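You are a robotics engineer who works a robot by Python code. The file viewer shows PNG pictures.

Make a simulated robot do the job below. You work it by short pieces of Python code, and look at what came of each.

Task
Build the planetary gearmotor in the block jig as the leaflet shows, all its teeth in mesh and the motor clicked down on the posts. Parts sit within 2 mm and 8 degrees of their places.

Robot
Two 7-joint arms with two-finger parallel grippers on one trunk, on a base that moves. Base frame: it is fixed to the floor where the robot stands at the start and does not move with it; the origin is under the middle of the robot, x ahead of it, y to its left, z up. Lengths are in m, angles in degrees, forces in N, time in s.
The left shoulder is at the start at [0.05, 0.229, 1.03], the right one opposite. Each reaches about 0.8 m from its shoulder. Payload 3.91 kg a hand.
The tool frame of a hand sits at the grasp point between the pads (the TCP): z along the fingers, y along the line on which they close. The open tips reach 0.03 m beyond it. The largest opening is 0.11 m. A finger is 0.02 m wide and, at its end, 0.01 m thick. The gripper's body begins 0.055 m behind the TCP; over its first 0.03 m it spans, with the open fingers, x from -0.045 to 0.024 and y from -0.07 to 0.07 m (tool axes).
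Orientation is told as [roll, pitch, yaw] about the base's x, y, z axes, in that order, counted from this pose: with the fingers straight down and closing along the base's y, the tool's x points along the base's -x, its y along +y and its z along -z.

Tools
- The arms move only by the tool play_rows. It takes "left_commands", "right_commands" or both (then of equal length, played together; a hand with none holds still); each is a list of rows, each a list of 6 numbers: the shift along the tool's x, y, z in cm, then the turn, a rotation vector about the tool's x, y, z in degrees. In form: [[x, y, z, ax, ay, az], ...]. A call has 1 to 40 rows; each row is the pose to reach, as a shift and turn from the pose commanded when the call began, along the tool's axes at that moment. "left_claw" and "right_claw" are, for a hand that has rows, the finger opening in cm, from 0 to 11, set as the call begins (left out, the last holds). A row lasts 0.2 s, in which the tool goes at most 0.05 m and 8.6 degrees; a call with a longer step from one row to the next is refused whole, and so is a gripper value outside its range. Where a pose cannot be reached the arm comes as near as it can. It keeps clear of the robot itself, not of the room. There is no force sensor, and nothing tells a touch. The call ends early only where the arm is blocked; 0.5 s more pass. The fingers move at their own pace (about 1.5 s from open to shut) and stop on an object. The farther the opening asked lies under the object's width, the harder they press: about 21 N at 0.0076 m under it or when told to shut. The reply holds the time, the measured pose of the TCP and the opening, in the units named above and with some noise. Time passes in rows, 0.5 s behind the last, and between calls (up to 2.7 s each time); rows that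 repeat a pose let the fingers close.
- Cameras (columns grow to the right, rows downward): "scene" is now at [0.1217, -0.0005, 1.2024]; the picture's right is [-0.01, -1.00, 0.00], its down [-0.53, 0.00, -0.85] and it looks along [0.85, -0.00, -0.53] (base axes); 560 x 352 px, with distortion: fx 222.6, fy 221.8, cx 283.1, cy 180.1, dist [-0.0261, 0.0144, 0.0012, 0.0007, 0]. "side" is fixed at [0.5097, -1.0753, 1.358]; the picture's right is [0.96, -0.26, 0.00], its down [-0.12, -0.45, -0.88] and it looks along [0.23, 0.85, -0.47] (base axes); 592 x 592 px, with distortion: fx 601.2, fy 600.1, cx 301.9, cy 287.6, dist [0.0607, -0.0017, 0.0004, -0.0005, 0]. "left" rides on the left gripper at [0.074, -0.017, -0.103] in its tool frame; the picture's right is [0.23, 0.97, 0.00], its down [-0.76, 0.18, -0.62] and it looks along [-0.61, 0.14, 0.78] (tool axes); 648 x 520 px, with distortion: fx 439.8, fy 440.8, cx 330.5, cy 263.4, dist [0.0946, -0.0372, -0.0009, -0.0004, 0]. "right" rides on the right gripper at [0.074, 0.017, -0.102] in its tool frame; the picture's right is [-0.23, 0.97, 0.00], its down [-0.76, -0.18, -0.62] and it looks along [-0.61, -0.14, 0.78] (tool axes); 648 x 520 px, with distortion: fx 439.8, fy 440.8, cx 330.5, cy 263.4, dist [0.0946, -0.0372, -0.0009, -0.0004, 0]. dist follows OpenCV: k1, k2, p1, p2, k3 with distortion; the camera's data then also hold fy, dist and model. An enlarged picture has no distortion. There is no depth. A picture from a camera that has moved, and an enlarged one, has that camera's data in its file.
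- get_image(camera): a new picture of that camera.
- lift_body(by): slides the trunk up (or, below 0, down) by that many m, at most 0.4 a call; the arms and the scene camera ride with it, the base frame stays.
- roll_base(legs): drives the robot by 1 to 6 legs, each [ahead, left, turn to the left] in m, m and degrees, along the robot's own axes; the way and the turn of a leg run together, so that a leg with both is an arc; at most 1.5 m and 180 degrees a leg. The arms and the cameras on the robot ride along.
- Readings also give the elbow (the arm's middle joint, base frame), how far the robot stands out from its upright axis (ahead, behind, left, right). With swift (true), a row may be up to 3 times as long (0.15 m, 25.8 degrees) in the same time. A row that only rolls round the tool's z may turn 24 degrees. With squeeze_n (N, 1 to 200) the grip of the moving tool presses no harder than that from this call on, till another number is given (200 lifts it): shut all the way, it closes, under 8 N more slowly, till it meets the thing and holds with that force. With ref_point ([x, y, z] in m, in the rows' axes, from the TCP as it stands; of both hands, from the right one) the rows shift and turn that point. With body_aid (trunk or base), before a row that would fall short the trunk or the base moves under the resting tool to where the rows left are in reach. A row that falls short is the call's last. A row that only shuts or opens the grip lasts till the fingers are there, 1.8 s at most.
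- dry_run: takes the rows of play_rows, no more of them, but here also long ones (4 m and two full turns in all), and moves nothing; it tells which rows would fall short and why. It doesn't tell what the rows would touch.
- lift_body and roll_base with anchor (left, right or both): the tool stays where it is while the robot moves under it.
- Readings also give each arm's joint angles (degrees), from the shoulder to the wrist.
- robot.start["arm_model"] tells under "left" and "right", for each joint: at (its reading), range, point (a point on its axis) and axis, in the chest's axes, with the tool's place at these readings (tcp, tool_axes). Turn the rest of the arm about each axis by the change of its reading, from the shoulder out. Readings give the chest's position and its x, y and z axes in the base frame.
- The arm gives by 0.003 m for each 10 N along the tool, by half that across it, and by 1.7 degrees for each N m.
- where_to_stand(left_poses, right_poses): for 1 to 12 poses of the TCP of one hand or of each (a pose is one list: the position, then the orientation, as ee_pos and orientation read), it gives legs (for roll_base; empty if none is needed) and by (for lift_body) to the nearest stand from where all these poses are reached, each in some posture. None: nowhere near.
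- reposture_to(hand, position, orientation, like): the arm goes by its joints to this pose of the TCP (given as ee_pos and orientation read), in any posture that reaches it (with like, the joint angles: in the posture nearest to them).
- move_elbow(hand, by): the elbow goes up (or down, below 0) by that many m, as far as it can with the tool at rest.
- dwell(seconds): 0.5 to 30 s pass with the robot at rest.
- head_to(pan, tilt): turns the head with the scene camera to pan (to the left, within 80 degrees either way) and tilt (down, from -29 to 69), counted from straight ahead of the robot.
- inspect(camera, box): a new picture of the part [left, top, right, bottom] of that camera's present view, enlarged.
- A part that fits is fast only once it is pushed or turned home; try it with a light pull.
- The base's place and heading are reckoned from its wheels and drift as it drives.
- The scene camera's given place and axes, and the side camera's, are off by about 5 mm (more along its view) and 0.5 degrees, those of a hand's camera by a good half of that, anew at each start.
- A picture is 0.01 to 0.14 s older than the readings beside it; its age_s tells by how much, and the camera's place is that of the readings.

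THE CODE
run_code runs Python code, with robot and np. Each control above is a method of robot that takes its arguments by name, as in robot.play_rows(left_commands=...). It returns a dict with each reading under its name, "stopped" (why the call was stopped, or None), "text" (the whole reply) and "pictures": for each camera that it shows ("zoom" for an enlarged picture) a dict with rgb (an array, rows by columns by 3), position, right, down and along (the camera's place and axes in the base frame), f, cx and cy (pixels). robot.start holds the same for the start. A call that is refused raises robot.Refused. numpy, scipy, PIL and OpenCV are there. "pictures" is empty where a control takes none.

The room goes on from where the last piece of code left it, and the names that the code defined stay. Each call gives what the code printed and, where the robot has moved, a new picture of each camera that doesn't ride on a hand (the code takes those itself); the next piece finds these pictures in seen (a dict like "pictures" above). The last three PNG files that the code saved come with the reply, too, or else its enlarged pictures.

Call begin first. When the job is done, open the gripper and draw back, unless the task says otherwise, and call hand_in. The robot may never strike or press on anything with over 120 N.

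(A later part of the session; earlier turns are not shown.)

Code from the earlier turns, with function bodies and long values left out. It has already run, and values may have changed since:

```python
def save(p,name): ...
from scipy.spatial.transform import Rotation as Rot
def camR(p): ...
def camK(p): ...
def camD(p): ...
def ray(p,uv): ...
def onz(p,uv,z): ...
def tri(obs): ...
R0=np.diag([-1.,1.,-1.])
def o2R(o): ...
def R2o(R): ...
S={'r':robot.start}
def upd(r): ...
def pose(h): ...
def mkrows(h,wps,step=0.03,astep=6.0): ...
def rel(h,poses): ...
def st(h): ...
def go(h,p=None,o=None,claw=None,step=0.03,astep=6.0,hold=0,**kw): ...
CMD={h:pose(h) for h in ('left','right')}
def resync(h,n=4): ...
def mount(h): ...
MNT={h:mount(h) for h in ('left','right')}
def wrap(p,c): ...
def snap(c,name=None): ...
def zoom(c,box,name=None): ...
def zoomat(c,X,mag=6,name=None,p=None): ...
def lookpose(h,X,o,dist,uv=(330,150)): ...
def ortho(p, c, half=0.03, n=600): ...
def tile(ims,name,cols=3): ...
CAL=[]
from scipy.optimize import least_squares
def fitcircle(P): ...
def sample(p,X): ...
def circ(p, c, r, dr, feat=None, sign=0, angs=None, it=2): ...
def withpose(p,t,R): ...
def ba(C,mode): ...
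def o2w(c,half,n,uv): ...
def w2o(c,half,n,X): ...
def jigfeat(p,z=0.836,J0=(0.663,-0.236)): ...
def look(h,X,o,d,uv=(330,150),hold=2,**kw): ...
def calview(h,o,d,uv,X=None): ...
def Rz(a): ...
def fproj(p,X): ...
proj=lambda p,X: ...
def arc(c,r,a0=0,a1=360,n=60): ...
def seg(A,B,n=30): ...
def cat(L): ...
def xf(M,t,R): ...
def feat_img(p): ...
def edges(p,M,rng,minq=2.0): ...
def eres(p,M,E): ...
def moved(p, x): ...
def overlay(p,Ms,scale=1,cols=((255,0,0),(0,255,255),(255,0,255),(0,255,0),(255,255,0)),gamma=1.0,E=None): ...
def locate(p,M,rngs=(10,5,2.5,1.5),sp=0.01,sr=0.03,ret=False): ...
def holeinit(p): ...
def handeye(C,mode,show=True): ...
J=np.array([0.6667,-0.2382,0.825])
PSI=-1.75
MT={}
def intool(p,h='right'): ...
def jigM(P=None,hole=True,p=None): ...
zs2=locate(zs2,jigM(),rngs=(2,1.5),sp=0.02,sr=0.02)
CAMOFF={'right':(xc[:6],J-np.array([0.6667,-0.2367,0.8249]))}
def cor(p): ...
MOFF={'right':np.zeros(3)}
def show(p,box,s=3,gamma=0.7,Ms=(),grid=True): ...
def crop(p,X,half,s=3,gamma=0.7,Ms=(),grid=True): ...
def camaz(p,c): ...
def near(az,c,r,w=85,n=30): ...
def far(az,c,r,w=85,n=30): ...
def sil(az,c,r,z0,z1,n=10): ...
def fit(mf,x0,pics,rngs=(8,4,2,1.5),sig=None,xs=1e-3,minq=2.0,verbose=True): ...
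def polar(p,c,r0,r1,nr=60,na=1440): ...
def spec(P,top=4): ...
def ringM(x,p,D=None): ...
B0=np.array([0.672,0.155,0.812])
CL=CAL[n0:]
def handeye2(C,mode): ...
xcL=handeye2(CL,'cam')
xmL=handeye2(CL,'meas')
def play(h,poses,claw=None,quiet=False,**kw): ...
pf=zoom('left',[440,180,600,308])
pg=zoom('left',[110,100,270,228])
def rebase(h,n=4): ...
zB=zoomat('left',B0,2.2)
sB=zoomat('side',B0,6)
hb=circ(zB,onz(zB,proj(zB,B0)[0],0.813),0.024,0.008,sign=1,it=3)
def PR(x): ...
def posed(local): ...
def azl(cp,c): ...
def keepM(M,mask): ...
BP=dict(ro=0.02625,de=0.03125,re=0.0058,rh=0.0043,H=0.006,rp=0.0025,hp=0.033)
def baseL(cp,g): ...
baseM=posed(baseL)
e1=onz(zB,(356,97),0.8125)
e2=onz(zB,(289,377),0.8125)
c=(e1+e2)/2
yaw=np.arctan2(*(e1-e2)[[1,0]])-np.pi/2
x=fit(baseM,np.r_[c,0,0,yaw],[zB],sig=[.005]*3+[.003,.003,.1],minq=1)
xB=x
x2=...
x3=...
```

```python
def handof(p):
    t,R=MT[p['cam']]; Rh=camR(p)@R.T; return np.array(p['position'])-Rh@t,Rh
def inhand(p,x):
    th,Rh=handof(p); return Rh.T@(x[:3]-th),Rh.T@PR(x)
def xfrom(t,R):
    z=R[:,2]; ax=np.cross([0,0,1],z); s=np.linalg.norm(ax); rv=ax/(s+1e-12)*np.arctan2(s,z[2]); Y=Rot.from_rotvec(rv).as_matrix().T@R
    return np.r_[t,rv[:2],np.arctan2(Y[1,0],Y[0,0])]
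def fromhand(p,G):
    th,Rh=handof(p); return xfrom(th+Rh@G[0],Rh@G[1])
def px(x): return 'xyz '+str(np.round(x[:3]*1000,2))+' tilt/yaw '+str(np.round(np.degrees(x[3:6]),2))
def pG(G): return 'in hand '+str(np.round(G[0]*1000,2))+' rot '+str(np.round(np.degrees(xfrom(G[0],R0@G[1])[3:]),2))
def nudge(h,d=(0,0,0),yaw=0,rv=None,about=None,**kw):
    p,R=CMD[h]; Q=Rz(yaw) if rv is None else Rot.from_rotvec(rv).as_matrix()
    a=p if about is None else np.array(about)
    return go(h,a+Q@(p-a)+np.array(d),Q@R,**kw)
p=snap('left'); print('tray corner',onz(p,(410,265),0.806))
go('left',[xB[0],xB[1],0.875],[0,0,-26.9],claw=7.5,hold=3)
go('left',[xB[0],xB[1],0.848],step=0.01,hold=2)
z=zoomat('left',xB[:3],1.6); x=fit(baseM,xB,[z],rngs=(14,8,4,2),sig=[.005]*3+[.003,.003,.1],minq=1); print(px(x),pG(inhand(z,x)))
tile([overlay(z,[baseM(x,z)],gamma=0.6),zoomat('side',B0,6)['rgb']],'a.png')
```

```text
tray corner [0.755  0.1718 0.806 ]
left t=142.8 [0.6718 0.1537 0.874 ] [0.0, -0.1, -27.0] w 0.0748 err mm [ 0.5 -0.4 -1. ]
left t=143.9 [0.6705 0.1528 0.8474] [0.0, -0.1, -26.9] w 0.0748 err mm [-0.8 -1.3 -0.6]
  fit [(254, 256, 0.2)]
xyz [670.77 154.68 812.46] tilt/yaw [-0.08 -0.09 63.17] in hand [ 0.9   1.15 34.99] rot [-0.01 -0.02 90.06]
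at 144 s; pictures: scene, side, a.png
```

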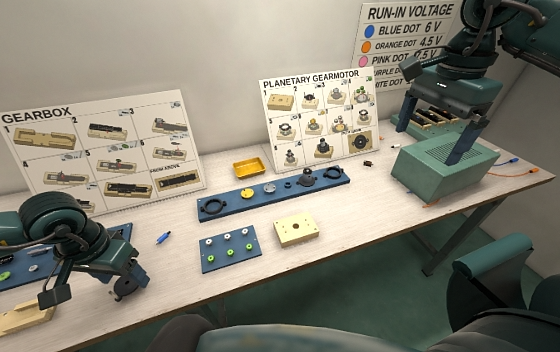

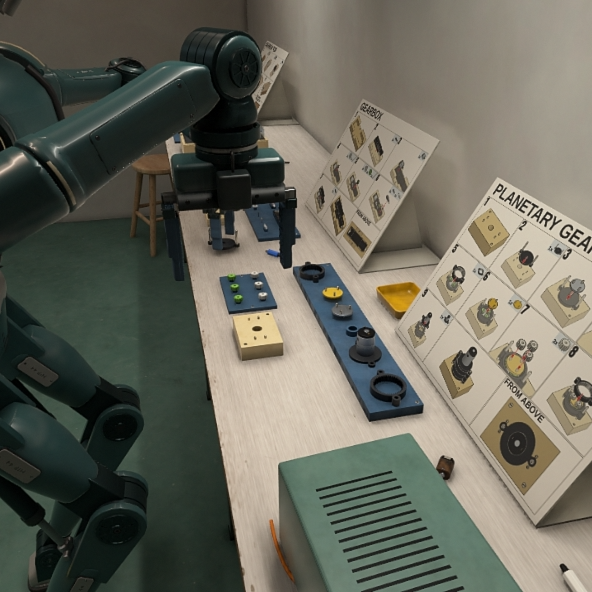

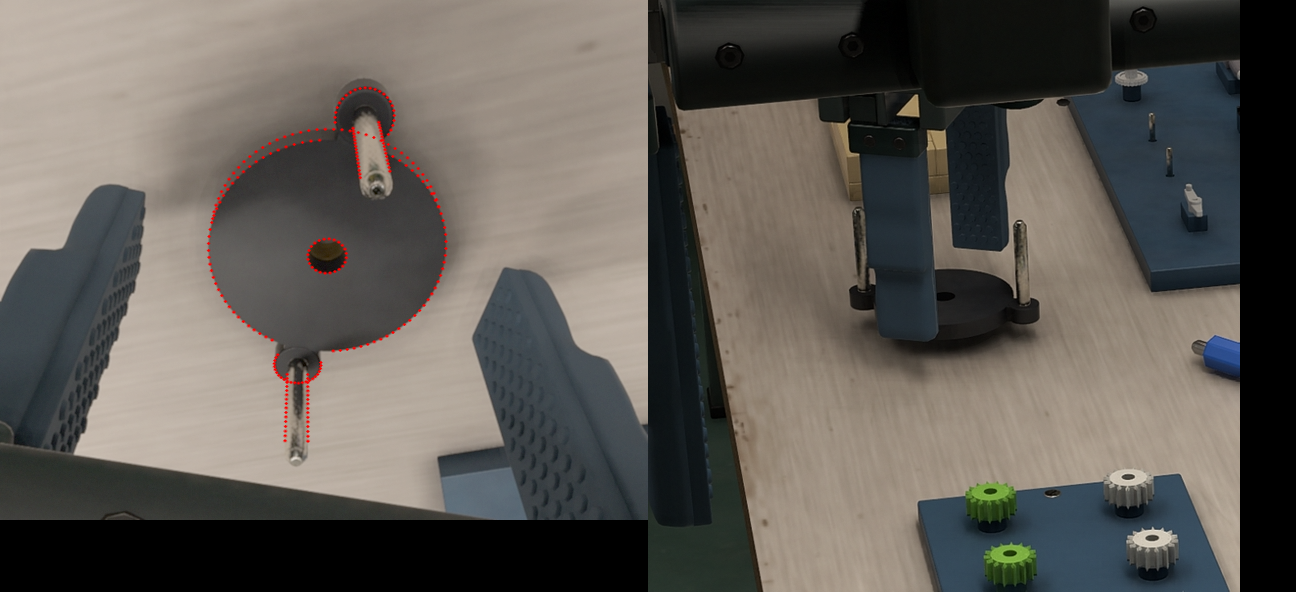

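```python
def tnudge(h,d,**kw): return nudge(h,CMD[h][1]@np.array(d),**kw)
G=inhand(z,x); tnudge('left',G[0]-[0,0,0.025],step=0.005,hold=2,claw=6.2)
z=zoomat('left',xB[:3],1.6); x=fit(baseM,xB,[z],rngs=(14,8,4,2),sig=[.005]*3+[.003,.003,.1],minq=1); G=inhand(z,x); print(px(x),pG(G))
if np.abs(G[0]-[0,0,0.025]).max()>0.0004:
    tnudge('left',G[0]-[0,0,0.025],hold=2)
    z=zoomat('left',xB[:3],1.6); x=fit(baseM,xB,[z],rngs=(14,8,4,2),sig=[.005]*3+[.003,.003,.1],minq=1); G=inhand(z,x); print(px(x),pG(G))
go('left',claw=0,hold=5,squeeze_n=20)
z=zoomat('left',xB[:3],1.6); x=fit(baseM,x,[z],rngs=(8,4,2),sig=[.005]*3+[.02,.02,.1],minq=1); G=inhand(z,x); print(px(x),pG(G))
tile([overlay(z,[baseM(x,z)],gamma=0.6),zoomat('side',B0,6)['rgb']],'a.png')
```

```text
left t=145.0 [0.671  0.1547 0.8382] [0.0, 0.0, -27.1] w 0.0617 err mm [-0.  -0.8  0.2]
  fit [(254, 256, 0.22)]
xyz [671.99 155.7  813.09] tilt/yaw [-0.08 -0.04 63.03] in hand [-0.82  0.41 25.31] rot [-0.02  0.01 90.06]
left t=145.7 [0.6712 0.155  0.8392] [0.1, -0.1, -26.9] w 0.0617 err mm [-0.7 -0.5  1.5]
  fit [(254, 256, 0.22)]
xyz [671.27 154.68 813.46] tilt/yaw [-0.01 -0.08 63.14] in hand [ 0.1  -0.71 25.36] rot [-0.02  0.02 90.05]
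left t=147.5 [0.6712 0.155  0.8392] [0.0, 0.0, -27.0] w 0.051 err mm [-0.7 -0.5  1.5]
  fit [(254, 256, 0.24)]
xyz [671.54 155.28 813.5 ] tilt/yaw [-0.12  0.07 63.09] in hand [ 0.1  -0.05 25.32] rot [-0.14  0.05 90.05]
at 148 s; pictures: scene, side, a.png
```

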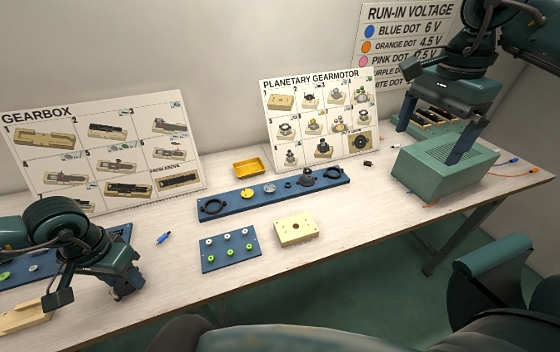

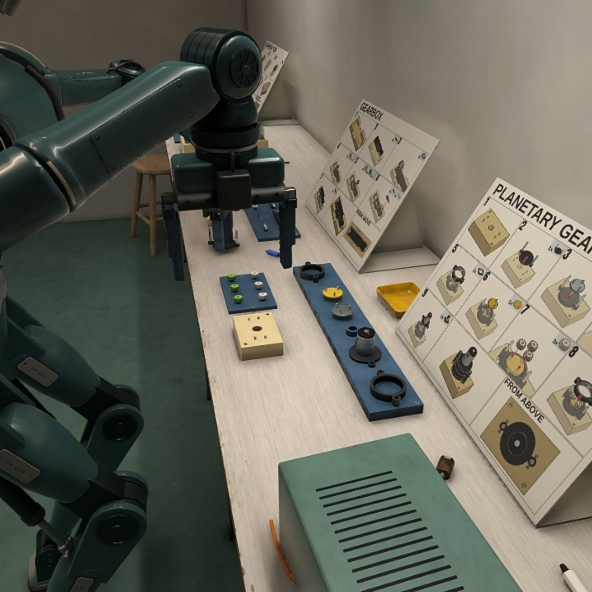

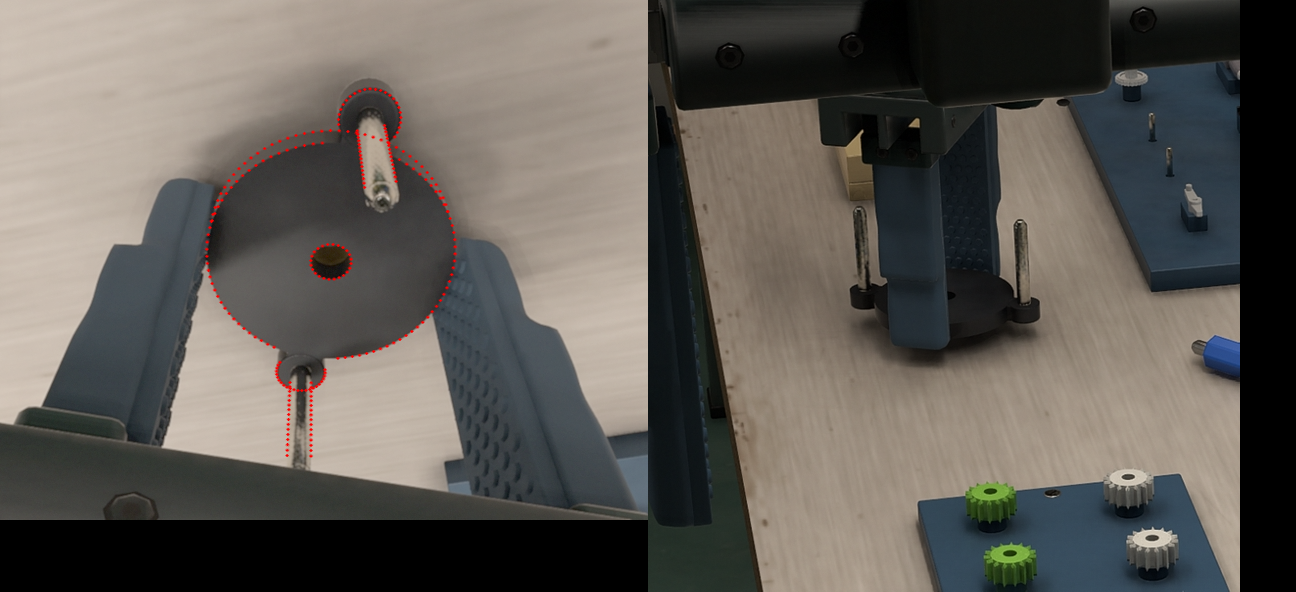

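```python
nudge('left',[0,0,0.02],step=0.006)
nudge('left',[0,0,0.06])
go('left',[0.66,-0.05,0.93],[0,0,88.2])
go('left',[J[0],J[1],0.92],[0,0,88.2])
go('left',[J[0],J[1],J[2]+0.025+0.006+0.016],step=0.012,hold=3)
def lockcam(p,M=None,**kw): return locate(p,jigM(hole=False) if M is None else M,**kw)
p=snap('left'); z=zoomat('left',J+[0,0,0.015],1.3,p=p); zl=lockcam(z,rngs=(8,4,2,1.5),sp=0.002,sr=0.005); print(zl['q'],(zl['position']-z['position'])*1000)
x=fit(baseM,fromhand(zl,G),[zl],rngs=(6,3,2),sig=[.005]*3+[.02,.02,.1],minq=1); G=inhand(zl,x); print(px(x-np.r_[J,0,0,0]),pG(G))
s=zoomat('side',J+[0,0,0.02],6); xs=fit(baseM,x,[s],rngs=(5,3,2),sig=[.003,0.003,0.0001]+[.02,.02,.1],minq=1); print('side',px(xs-np.r_[J,0,0,0]))
xb=fit(baseM,x,[s,zl],rngs=(3,2),sig=[.005]*3+[.02,.02,.1],minq=1); print('both',px(xb-np.r_[J,0,0,0]))
tile([overlay(zl,[baseM(x,zl),jigM()],1.5,gamma=0.6),overlay(s,[baseM(x,s),jigM()],1.5,gamma=0.6)],'a.png')
```

```text
left t=148.6 [0.6713 0.1545 0.8581] [0.0, -0.1, -27.0] w 0.051 err mm [-0.6 -1.   0.4]
left t=149.5 [0.674  0.1546 0.9193] [0.0, 0.0, -27.0] w 0.051 err mm [ 2.1 -0.9  1.6]
left t=154.1 [ 0.6609 -0.0518  0.931 ] [0.0, 0.1, 88.3] w 0.051 err mm [ 0.9 -1.8  1. ]
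left t=156.0 [ 0.6673 -0.2368  0.9199] [0.0, 0.1, 88.2] w 0.051 err mm [ 0.6  1.4 -0.1]
left t=157.4 [ 0.6679 -0.2382  0.8718] [0.0, 0.1, 88.2] w 0.051 err mm [ 1.2  0.  -0.2]
(131, 0.13) [ 0.5547 -0.5627 -0.5587]
  fit [(248, 256, 0.25)]
xyz [ 1.43  0.05 20.64] tilt/yaw [  0.01  -0.12 178.22] in hand [-0.02 -0.04 25.57] rot [-0.13 -0.18 90.06]
  fit [(256, 256, 0.21)]
side xyz [ 2.99  6.97 17.42] tilt/yaw [ -0.29  -0.3  178.28]
  fit [(234, 256, 0.55), (248, 256, 0.55)]
both xyz [ 1.57 -0.41 21.81] tilt/yaw [ -0.6   -0.22 178.23]
at 157 s; pictures: scene, side, a.png
```

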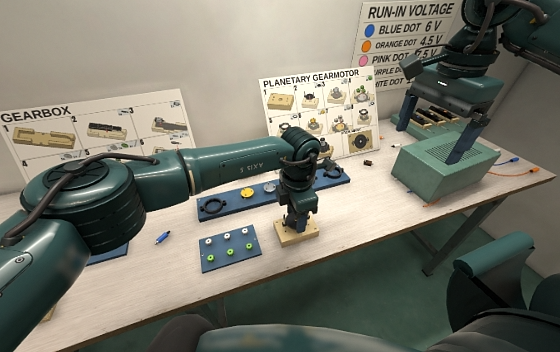

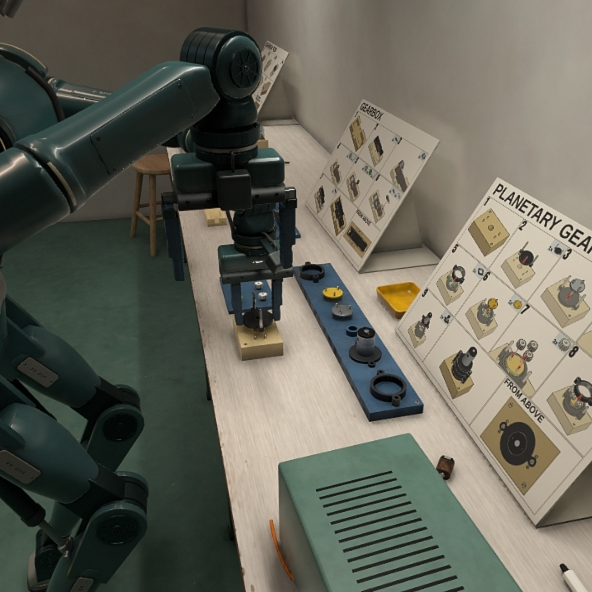

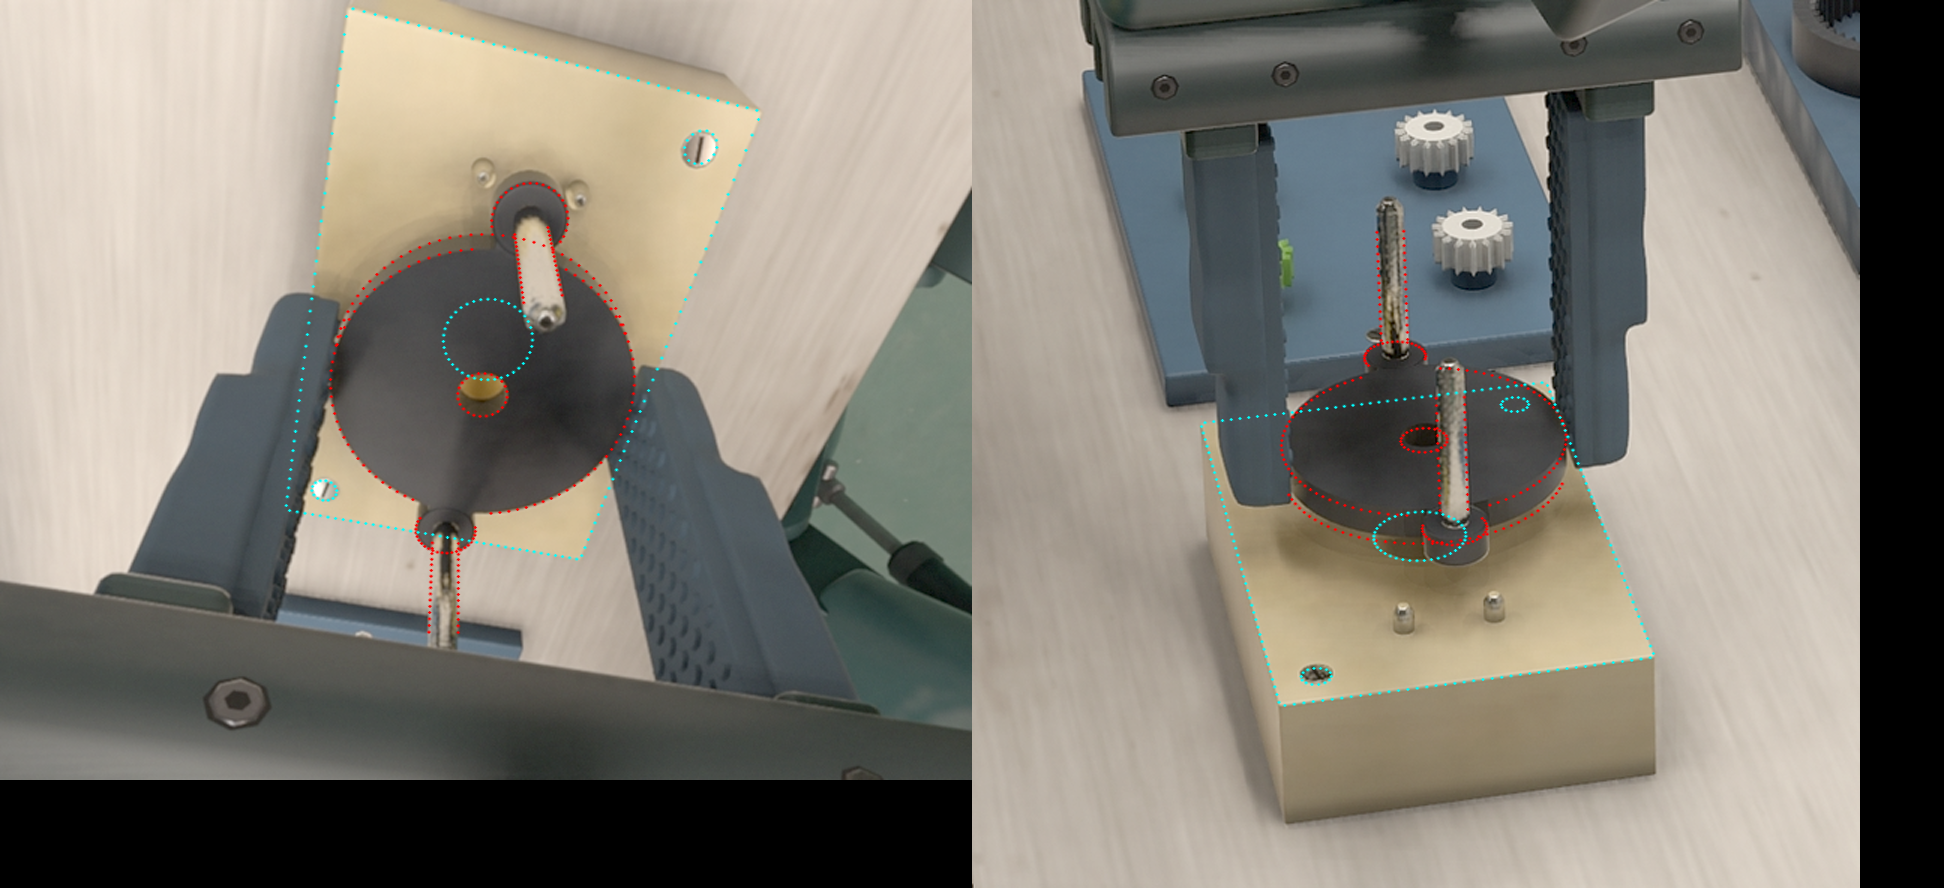

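```python
xg=fit(baseM,np.r_[xb,0.02625,0.03125,0.0058,0.0043,0.006,0.0025],[s,zl],rngs=(3,2,1.5),sig=[.005]*3+[.02,.02,.1]+[.002]*6,minq=1); print('both',px(xg[:6]-np.r_[J,0,0,0]),xg[6:]*1000)
# jig pins from the calibration views
def pinsM(x,p):
    L=[]
    for sx in (1,-1):
        for sy in (1,-1):
            c=np.array([sx*x[0],sy*x[1],0]); cp=Rz(PSI).T@(np.array(p['position'])-J); L+=[near(azl(cp,c),c,x[2],80,12),sil(azl(cp,c),c,x[2],0.0003,0.003,4)]
    return xf(cat(L),J,Rz(PSI))
xp=fit(pinsM,[0.0085,0.031,0.002],[c['L'] for c in CAL[7:19]],rngs=(4,2),minq=1); print(xp*1000)
s0=zoomat('side',J,6); 
print('pin tip',onz(zs2,(511/2,509/2),J[2]+0.006)-J)
```

```text
fit [(254, 256, 0.32), (246, 256, 0.22)]
both xyz [ 1.59 -0.73 22.08] tilt/yaw [ -0.44  -0.31 178.33] [26.0001 31.2397  5.7534  4.3806  5.9673  2.4136]
  fit [(80, 80, 0.42), (80, 80, 0.29), (80, 80, 0.44), (80, 80, 0.39), (80, 80, 0.29), (80, 80, 0.54), (80, 80, 0.23), (80, 80, 0.26), (80, 80, 0.37), (80, 80, 0.38), (80, 80, 0.35), (80, 80, 0.26)]
[ 8.357  31.1767  1.9375]
pin tip [-0.0072  0.0303  0.006 ]
at 157 s; pictures: 280_zoom.png
```

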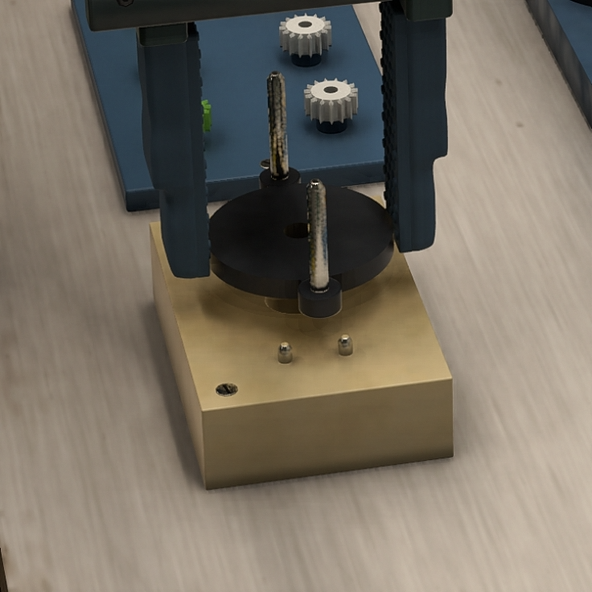

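```python
BP.update(ro=0.026,re=0.00575,rh=0.0043,rp=0.00245)
JX=np.r_[J,0,0,0]
HELD={}
HELD['left']=inhand(zl,xg[:6]); print(pG(HELD['left']))
def measure(h,mf,mag=1.3,side=True,at=None,rngs=(6,3,1.5),img='a.png',sig=None,gamma=0.6,extra=()):
    p=snap(h); x0=fromhand(p,HELD[h]); z=zoomat(h,(x0[:3]+J)/2 if at is None else at,mag,p=p)
    zl=lockcam(z,rngs=(8,4,2,1.5),sp=0.001,sr=0.003); x0=fromhand(zl,HELD[h])
    pics=[zl]
    if side: s=zoomat('side',x0[:3],6); pics.append(s)
    x=fit(mf,x0,pics,rngs=rngs,sig=[.002]*3+[.02,.02,.05] if sig is None else sig,minq=1)
    G=inhand(zl,x); print('  jig q',zl['q'],'rel',px(x-JX),'|',pG(G))
    if img: tile([overlay(q,[mf(x,q),jigM(hole=False)]+list(extra),1.5,gamma=gamma) for q in pics],img)
    S['pics']=pics; S['x']=x; S['G']=G
    return x
def wrap180(a,per=360): return (a+per/2)%per-per/2
def correct(h,x,target,yaw=None,per=360,level=True,gain=1.0,**kw):
    d=(np.array(target)-x[:3])*gain; dy=0 if yaw is None else np.radians(wrap180(yaw-np.degrees(x[5]),per))
    rv=np.array([-x[3]*level,-x[4]*level,dy])*gain
    th=CMD[h][0]+CMD[h][1]@HELD[h][0]
    return nudge(h,d,rv=rv,about=th,**{**dict(step=0.004,hold=2,quiet=True),**kw})
x=xg[:6]
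correct('left',x,J+[0,0,0.017],PSI,180); x=measure('left',baseM)
correct('left',x,J+[0,0,0.015],PSI,180); x=measure('left',baseM)
```

```text
in hand [ 0.76 -0.24 24.13] rot [-0.33  0.27 90.17]
  fit [(246, 256, 0.22), (255, 256, 0.27)]
  jig q (131, 0.14) rel xyz [ 0.03 -0.18 17.11] tilt/yaw [  0.24   0.01 178.31] | in hand [ 0.75 -0.27 24.17] rot [-0.23  0.25 90.14]
  fit [(249, 256, 0.28), (251, 256, 0.33)]
  jig q (136, 0.12) rel xyz [ 0.37  0.36 14.48] tilt/yaw [ -0.27   0.21 178.36] | in hand [ 0.73 -0.25 24.15] rot [-0.37  0.26 90.16]
at 159 s; pictures: scene, side, a.png
```

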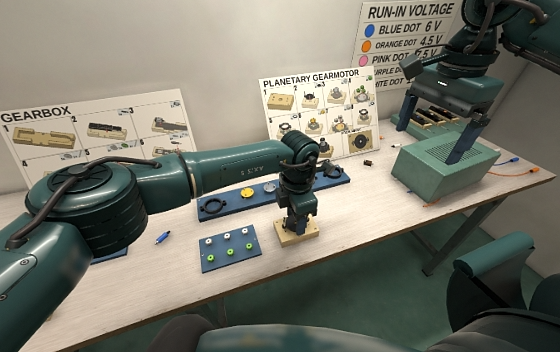

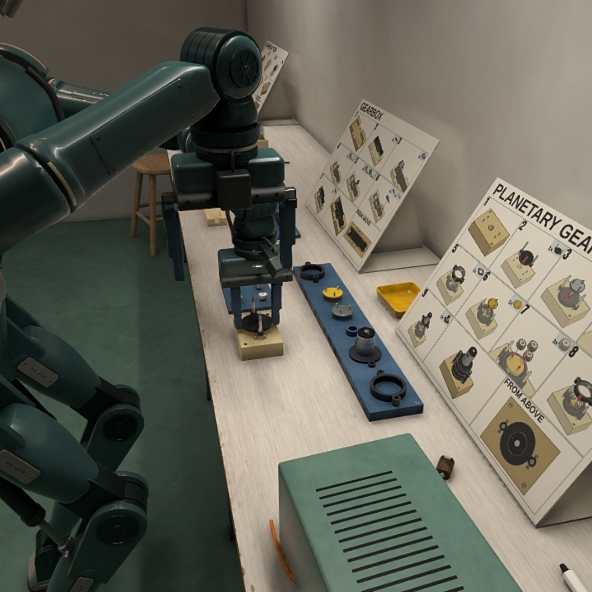

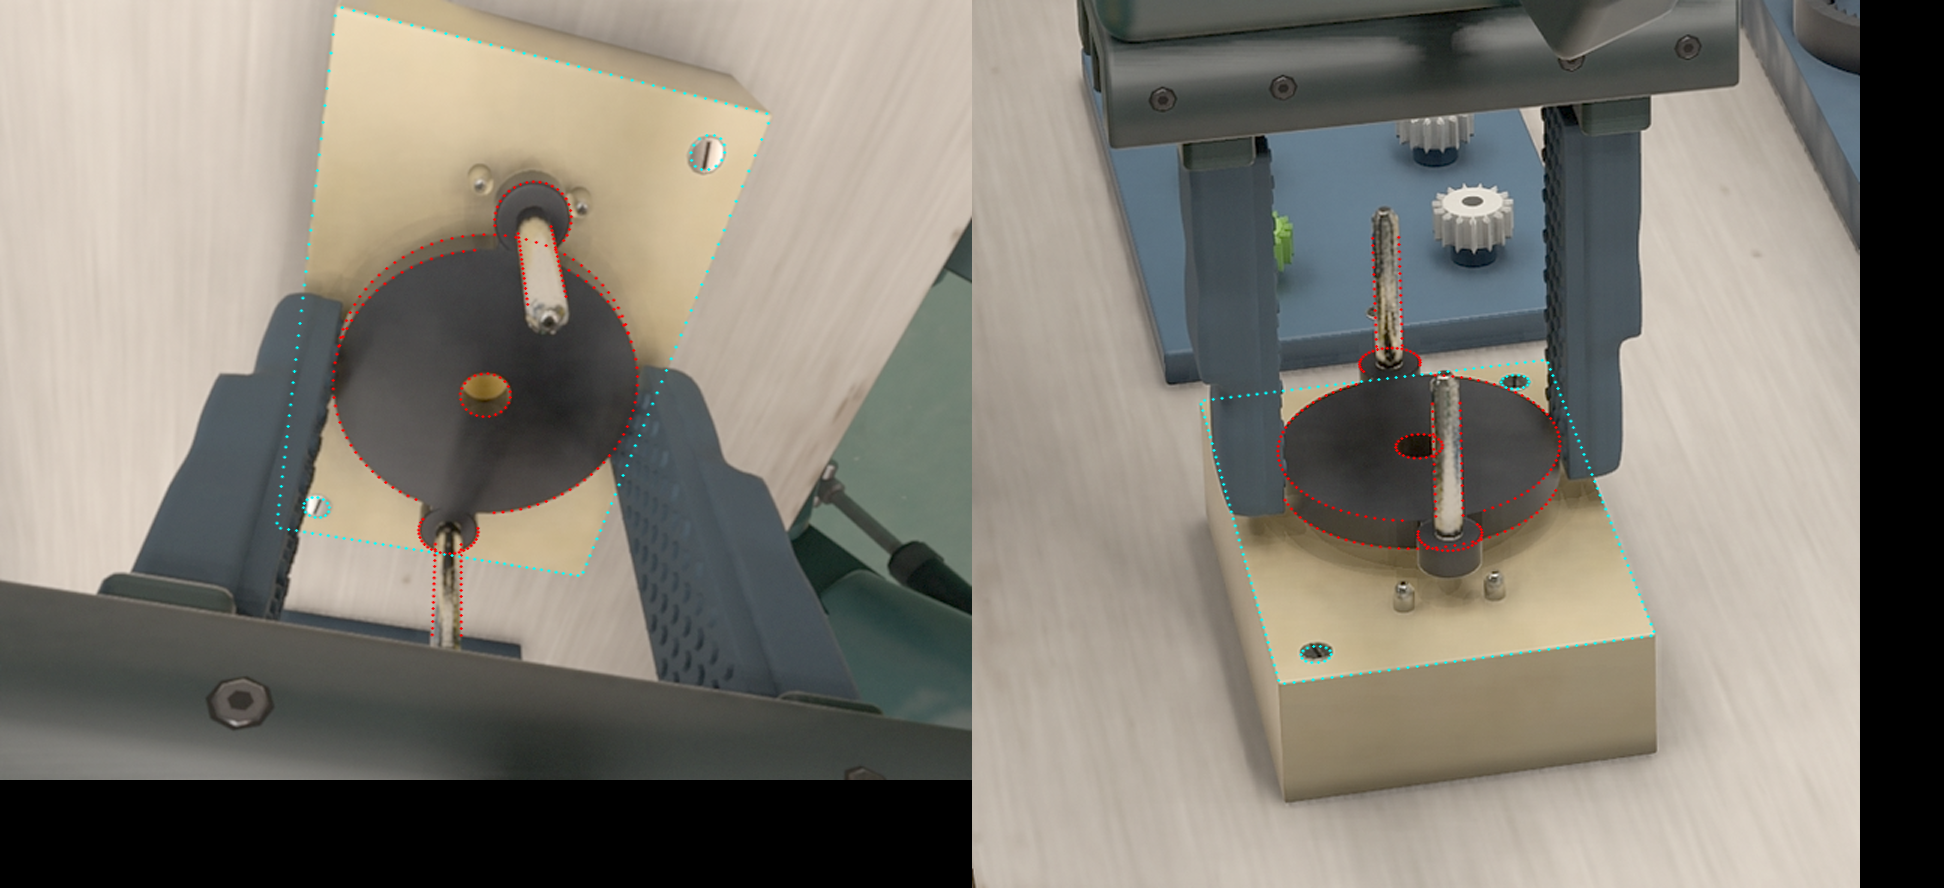

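```python
def stepto(h,mf,z,tgt=None,yaw=None,per=360,gain=0.7,level=True,step=0.002,**kw):
    x=S['x']; tgt=J if tgt is None else tgt
    d=np.r_[(tgt[:2]-x[:2])*gain,J[2]+z-x[2]]; dy=0 if yaw is None else np.radians(wrap180(yaw-np.degrees(x[5]),per))
    rv=np.array([-x[3]*level*0.5,-x[4]*level*0.5,dy*gain]); p,R=CMD[h]; a=p+R@HELD[h][0]; Q=Rot.from_rotvec(rv).as_matrix()
    p1=a+Q@(p-a)+np.r_[d[:2],max(d[2],0)]; p2=p1+np.r_[0,0,min(d[2],0)]
    poses=mkrows(h,[(p1,Q@R),(p2,Q@R)],step); play(h,poses+[poses[-1]],quiet=True)
    return measure(h,mf,**kw)
stepto('left',baseM,0.0130,yaw=PSI,per=180)
x=stepto('left',baseM,0.0095,yaw=PSI,per=180)
```

```text
fit [(249, 256, 0.24), (253, 256, 0.24)]
  jig q (137, 0.14) rel xyz [-0.85  0.46 14.29] tilt/yaw [  0.33   0.01 178.25] | in hand [ 0.76 -0.28 24.15] rot [-0.19  0.15 90.12]
  fit [(251, 256, 0.21), (255, 256, 0.27)]
  jig q (133, 0.15) rel xyz [-0.41 -0.35  9.28] tilt/yaw [  0.3   -0.05 178.31] | in hand [ 0.75 -0.27 24.16] rot [-0.3   0.16 90.15]
at 161 s; pictures: scene, side, a.png
```

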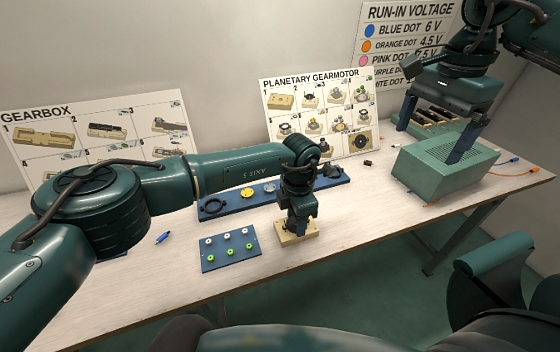

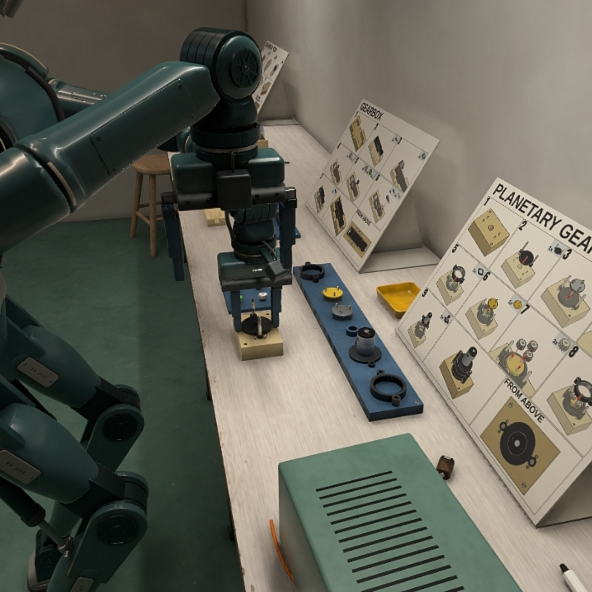

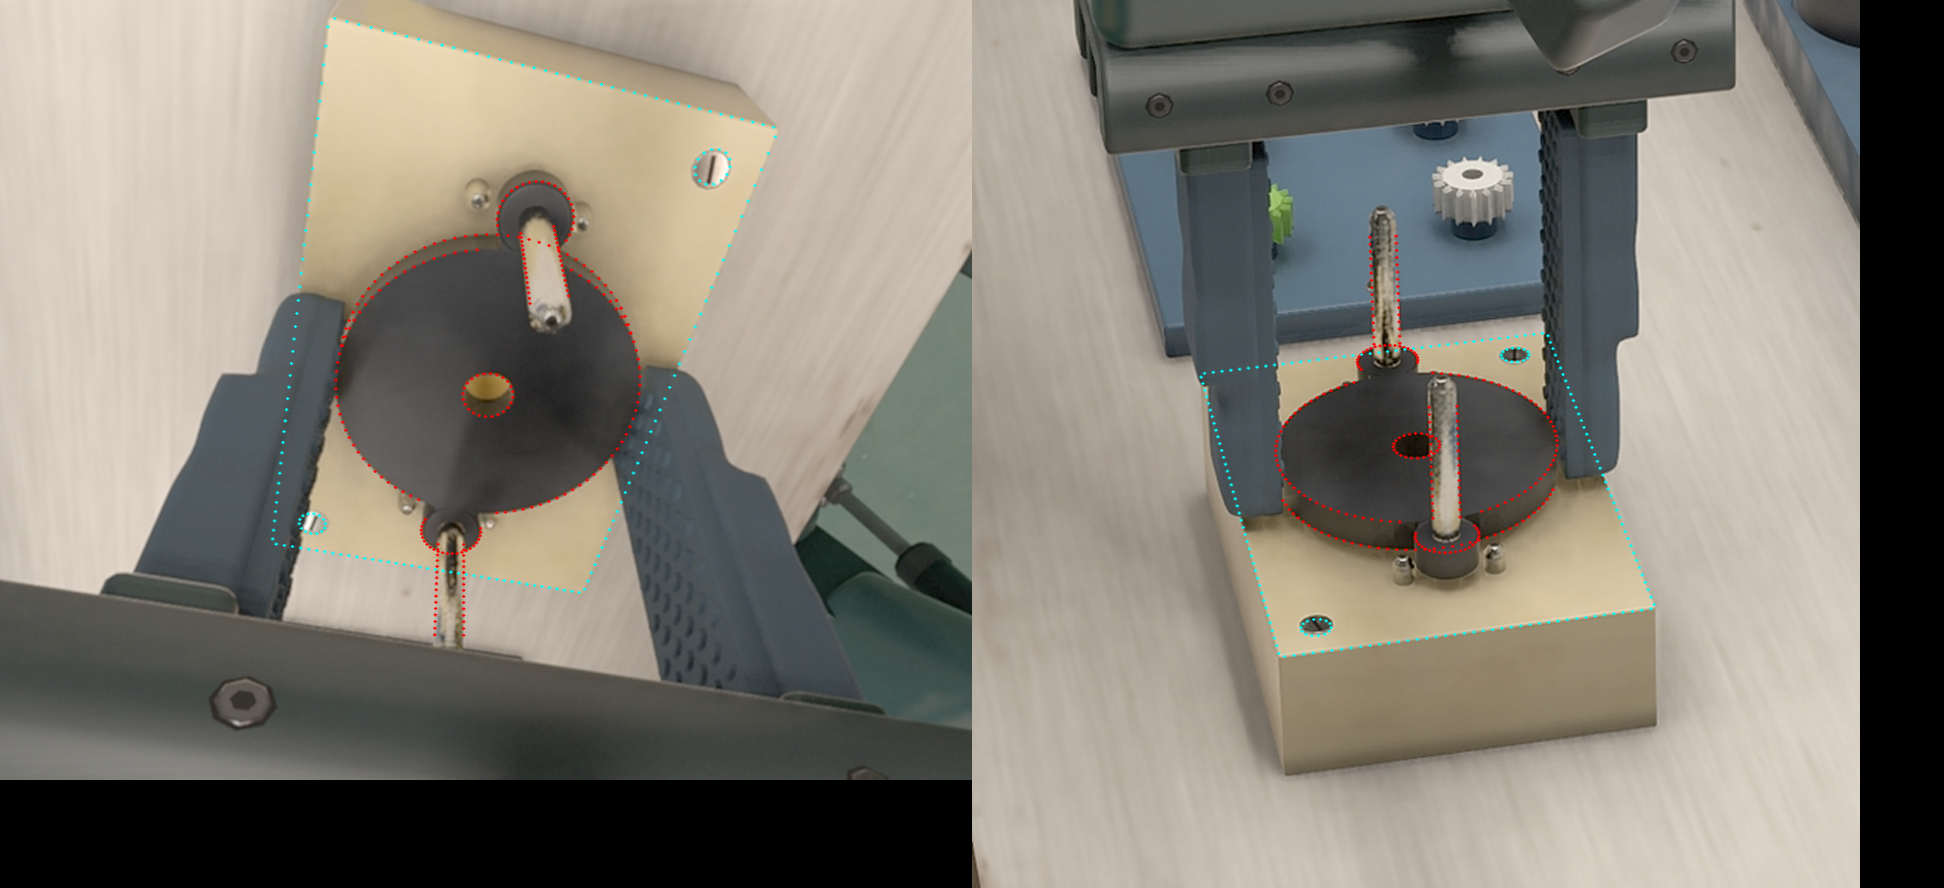

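```python
x=stepto('left',baseM,0.0056,yaw=PSI,per=180)
print(S['r']['text'])
```

```text
fit [(253, 256, 0.22), (252, 256, 0.25)]
  jig q (133, 0.12) rel xyz [ 0.52 -0.51  6.43] tilt/yaw [ -0.11   0.13 178.37] | in hand [ 0.74 -0.25 24.13] rot [-0.27  0.13 90.15]
time: 161.8
left_ee_pos: [0.6669, -0.2381, 0.8558]
left_orientation: [0.2, -0.1, 88.2]
left_gripper_width: 0.051
left_joint angles: [83.7, -20.8, -101.5, 55.4, -89.5, 79.1, -15.5]
left_elbow: [0.5787, 0.0395, 1.1032]
right_ee_pos: [0.5999, -0.4688, 1.0826]
right_orientation: [0.1, -0.4, -89.9]
right_gripper_width: 0.1102
right_joint angles: [121.6, 83.9, -97.8, 112.1, -77.8, 110.5, -59.4]
right_elbow: [0.3488, -0.5937, 1.1646]
left joints allow a turn about the tool's z of: [150.0, -190.0]
trunk travel left (down, up): [-0.36, 0.143]
robot x, y, heading: [0.2495, -0.0627, 0.3]
stands out: [0.474, 0.295, 0.295, 0.595]
chest position: [0.249, -0.0595, 1.1373]
chest axes: [[1.0, 0.0075, 0.0002], [-0.0075, 1.0, -0.0002], [-0.0002, 0.0002, 1.0]]
head pan, tilt: [-22.0, 41.9]
at 162 s; pictures: scene, side, a.png
```

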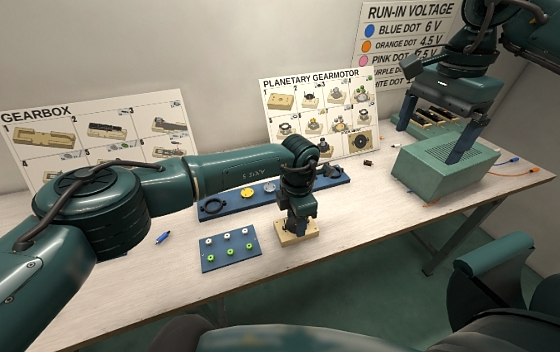

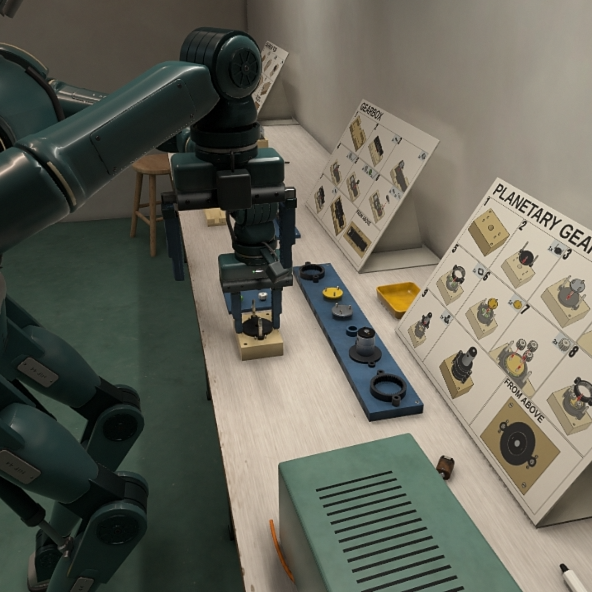

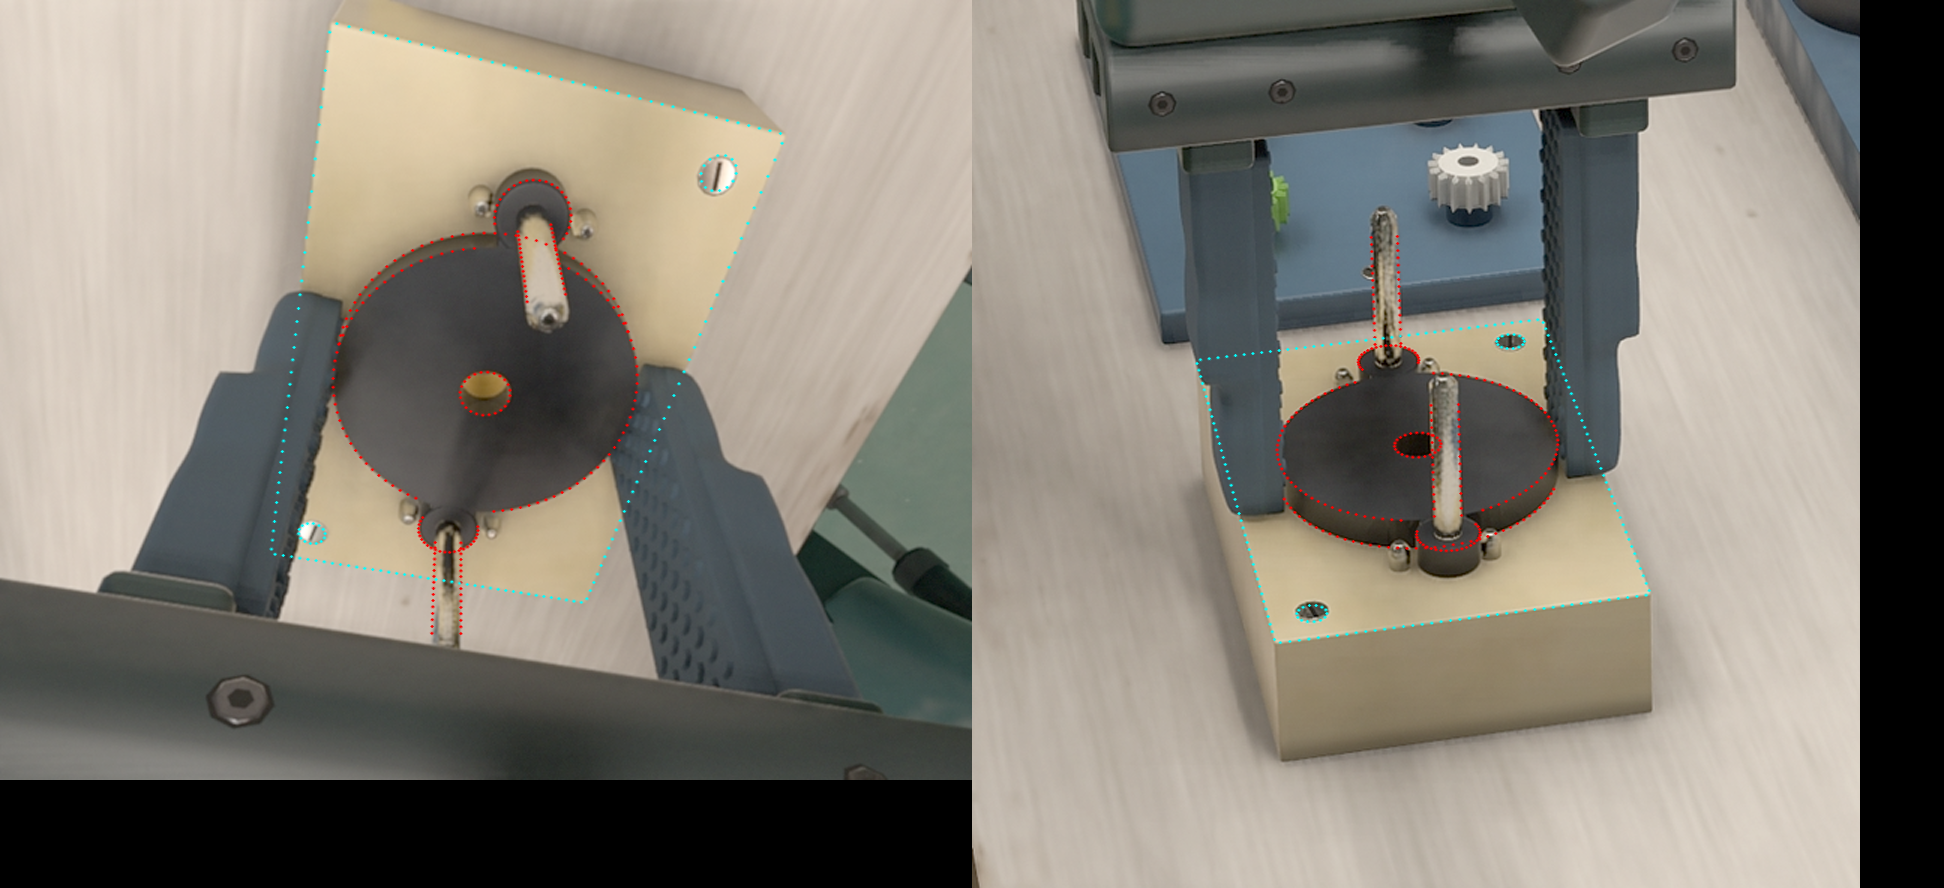

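```python
go('left',claw=7.0,hold=3)
nudge('left',[0,0,0.055],step=0.012,hold=2)
def seen2(h,mf,x0,mag=1.6,side=True,img='a.png',sig=None,rngs=(6,3,1.5),gamma=0.6,M=None):
    z=zoomat(h,x0[:3],mag); zl=lockcam(z,M,rngs=(8,4,2,1.5),sp=0.001,sr=0.003); pics=[zl]
    if side: pics.append(zoomat('side',x0[:3],6))
    x=fit(mf,x0,pics,rngs=rngs,sig=[.002]*3+[.02,.02,.05] if sig is None else sig,minq=1); print('  jig q',zl['q'],'rel',px(x[:6]-JX),x[6:]*1000)
    if img: tile([overlay(q,[mf(x,q),jigM(hole=False)],1.5,gamma=gamma) for q in pics],img)
    S['pics']=pics; return x
xBase=seen2('left',baseM,x)
```

```text
left t=163.2 [ 0.6681 -0.2366  0.8544] [0.1, 0.0, 88.2] w 0.07 err mm [ 2.3  1.  -0.5]
left t=164.7 [ 0.666  -0.2371  0.9112] [0.1, 0.0, 88.2] w 0.07 err mm [0.2 0.5 1.3]
  fit [(247, 256, 0.21), (255, 256, 0.27)]
  jig q (130, 0.15) rel xyz [ 0.52 -0.54  6.31] tilt/yaw [ -0.08  -0.   178.35] []
at 165 s; pictures: scene, side, a.png
```

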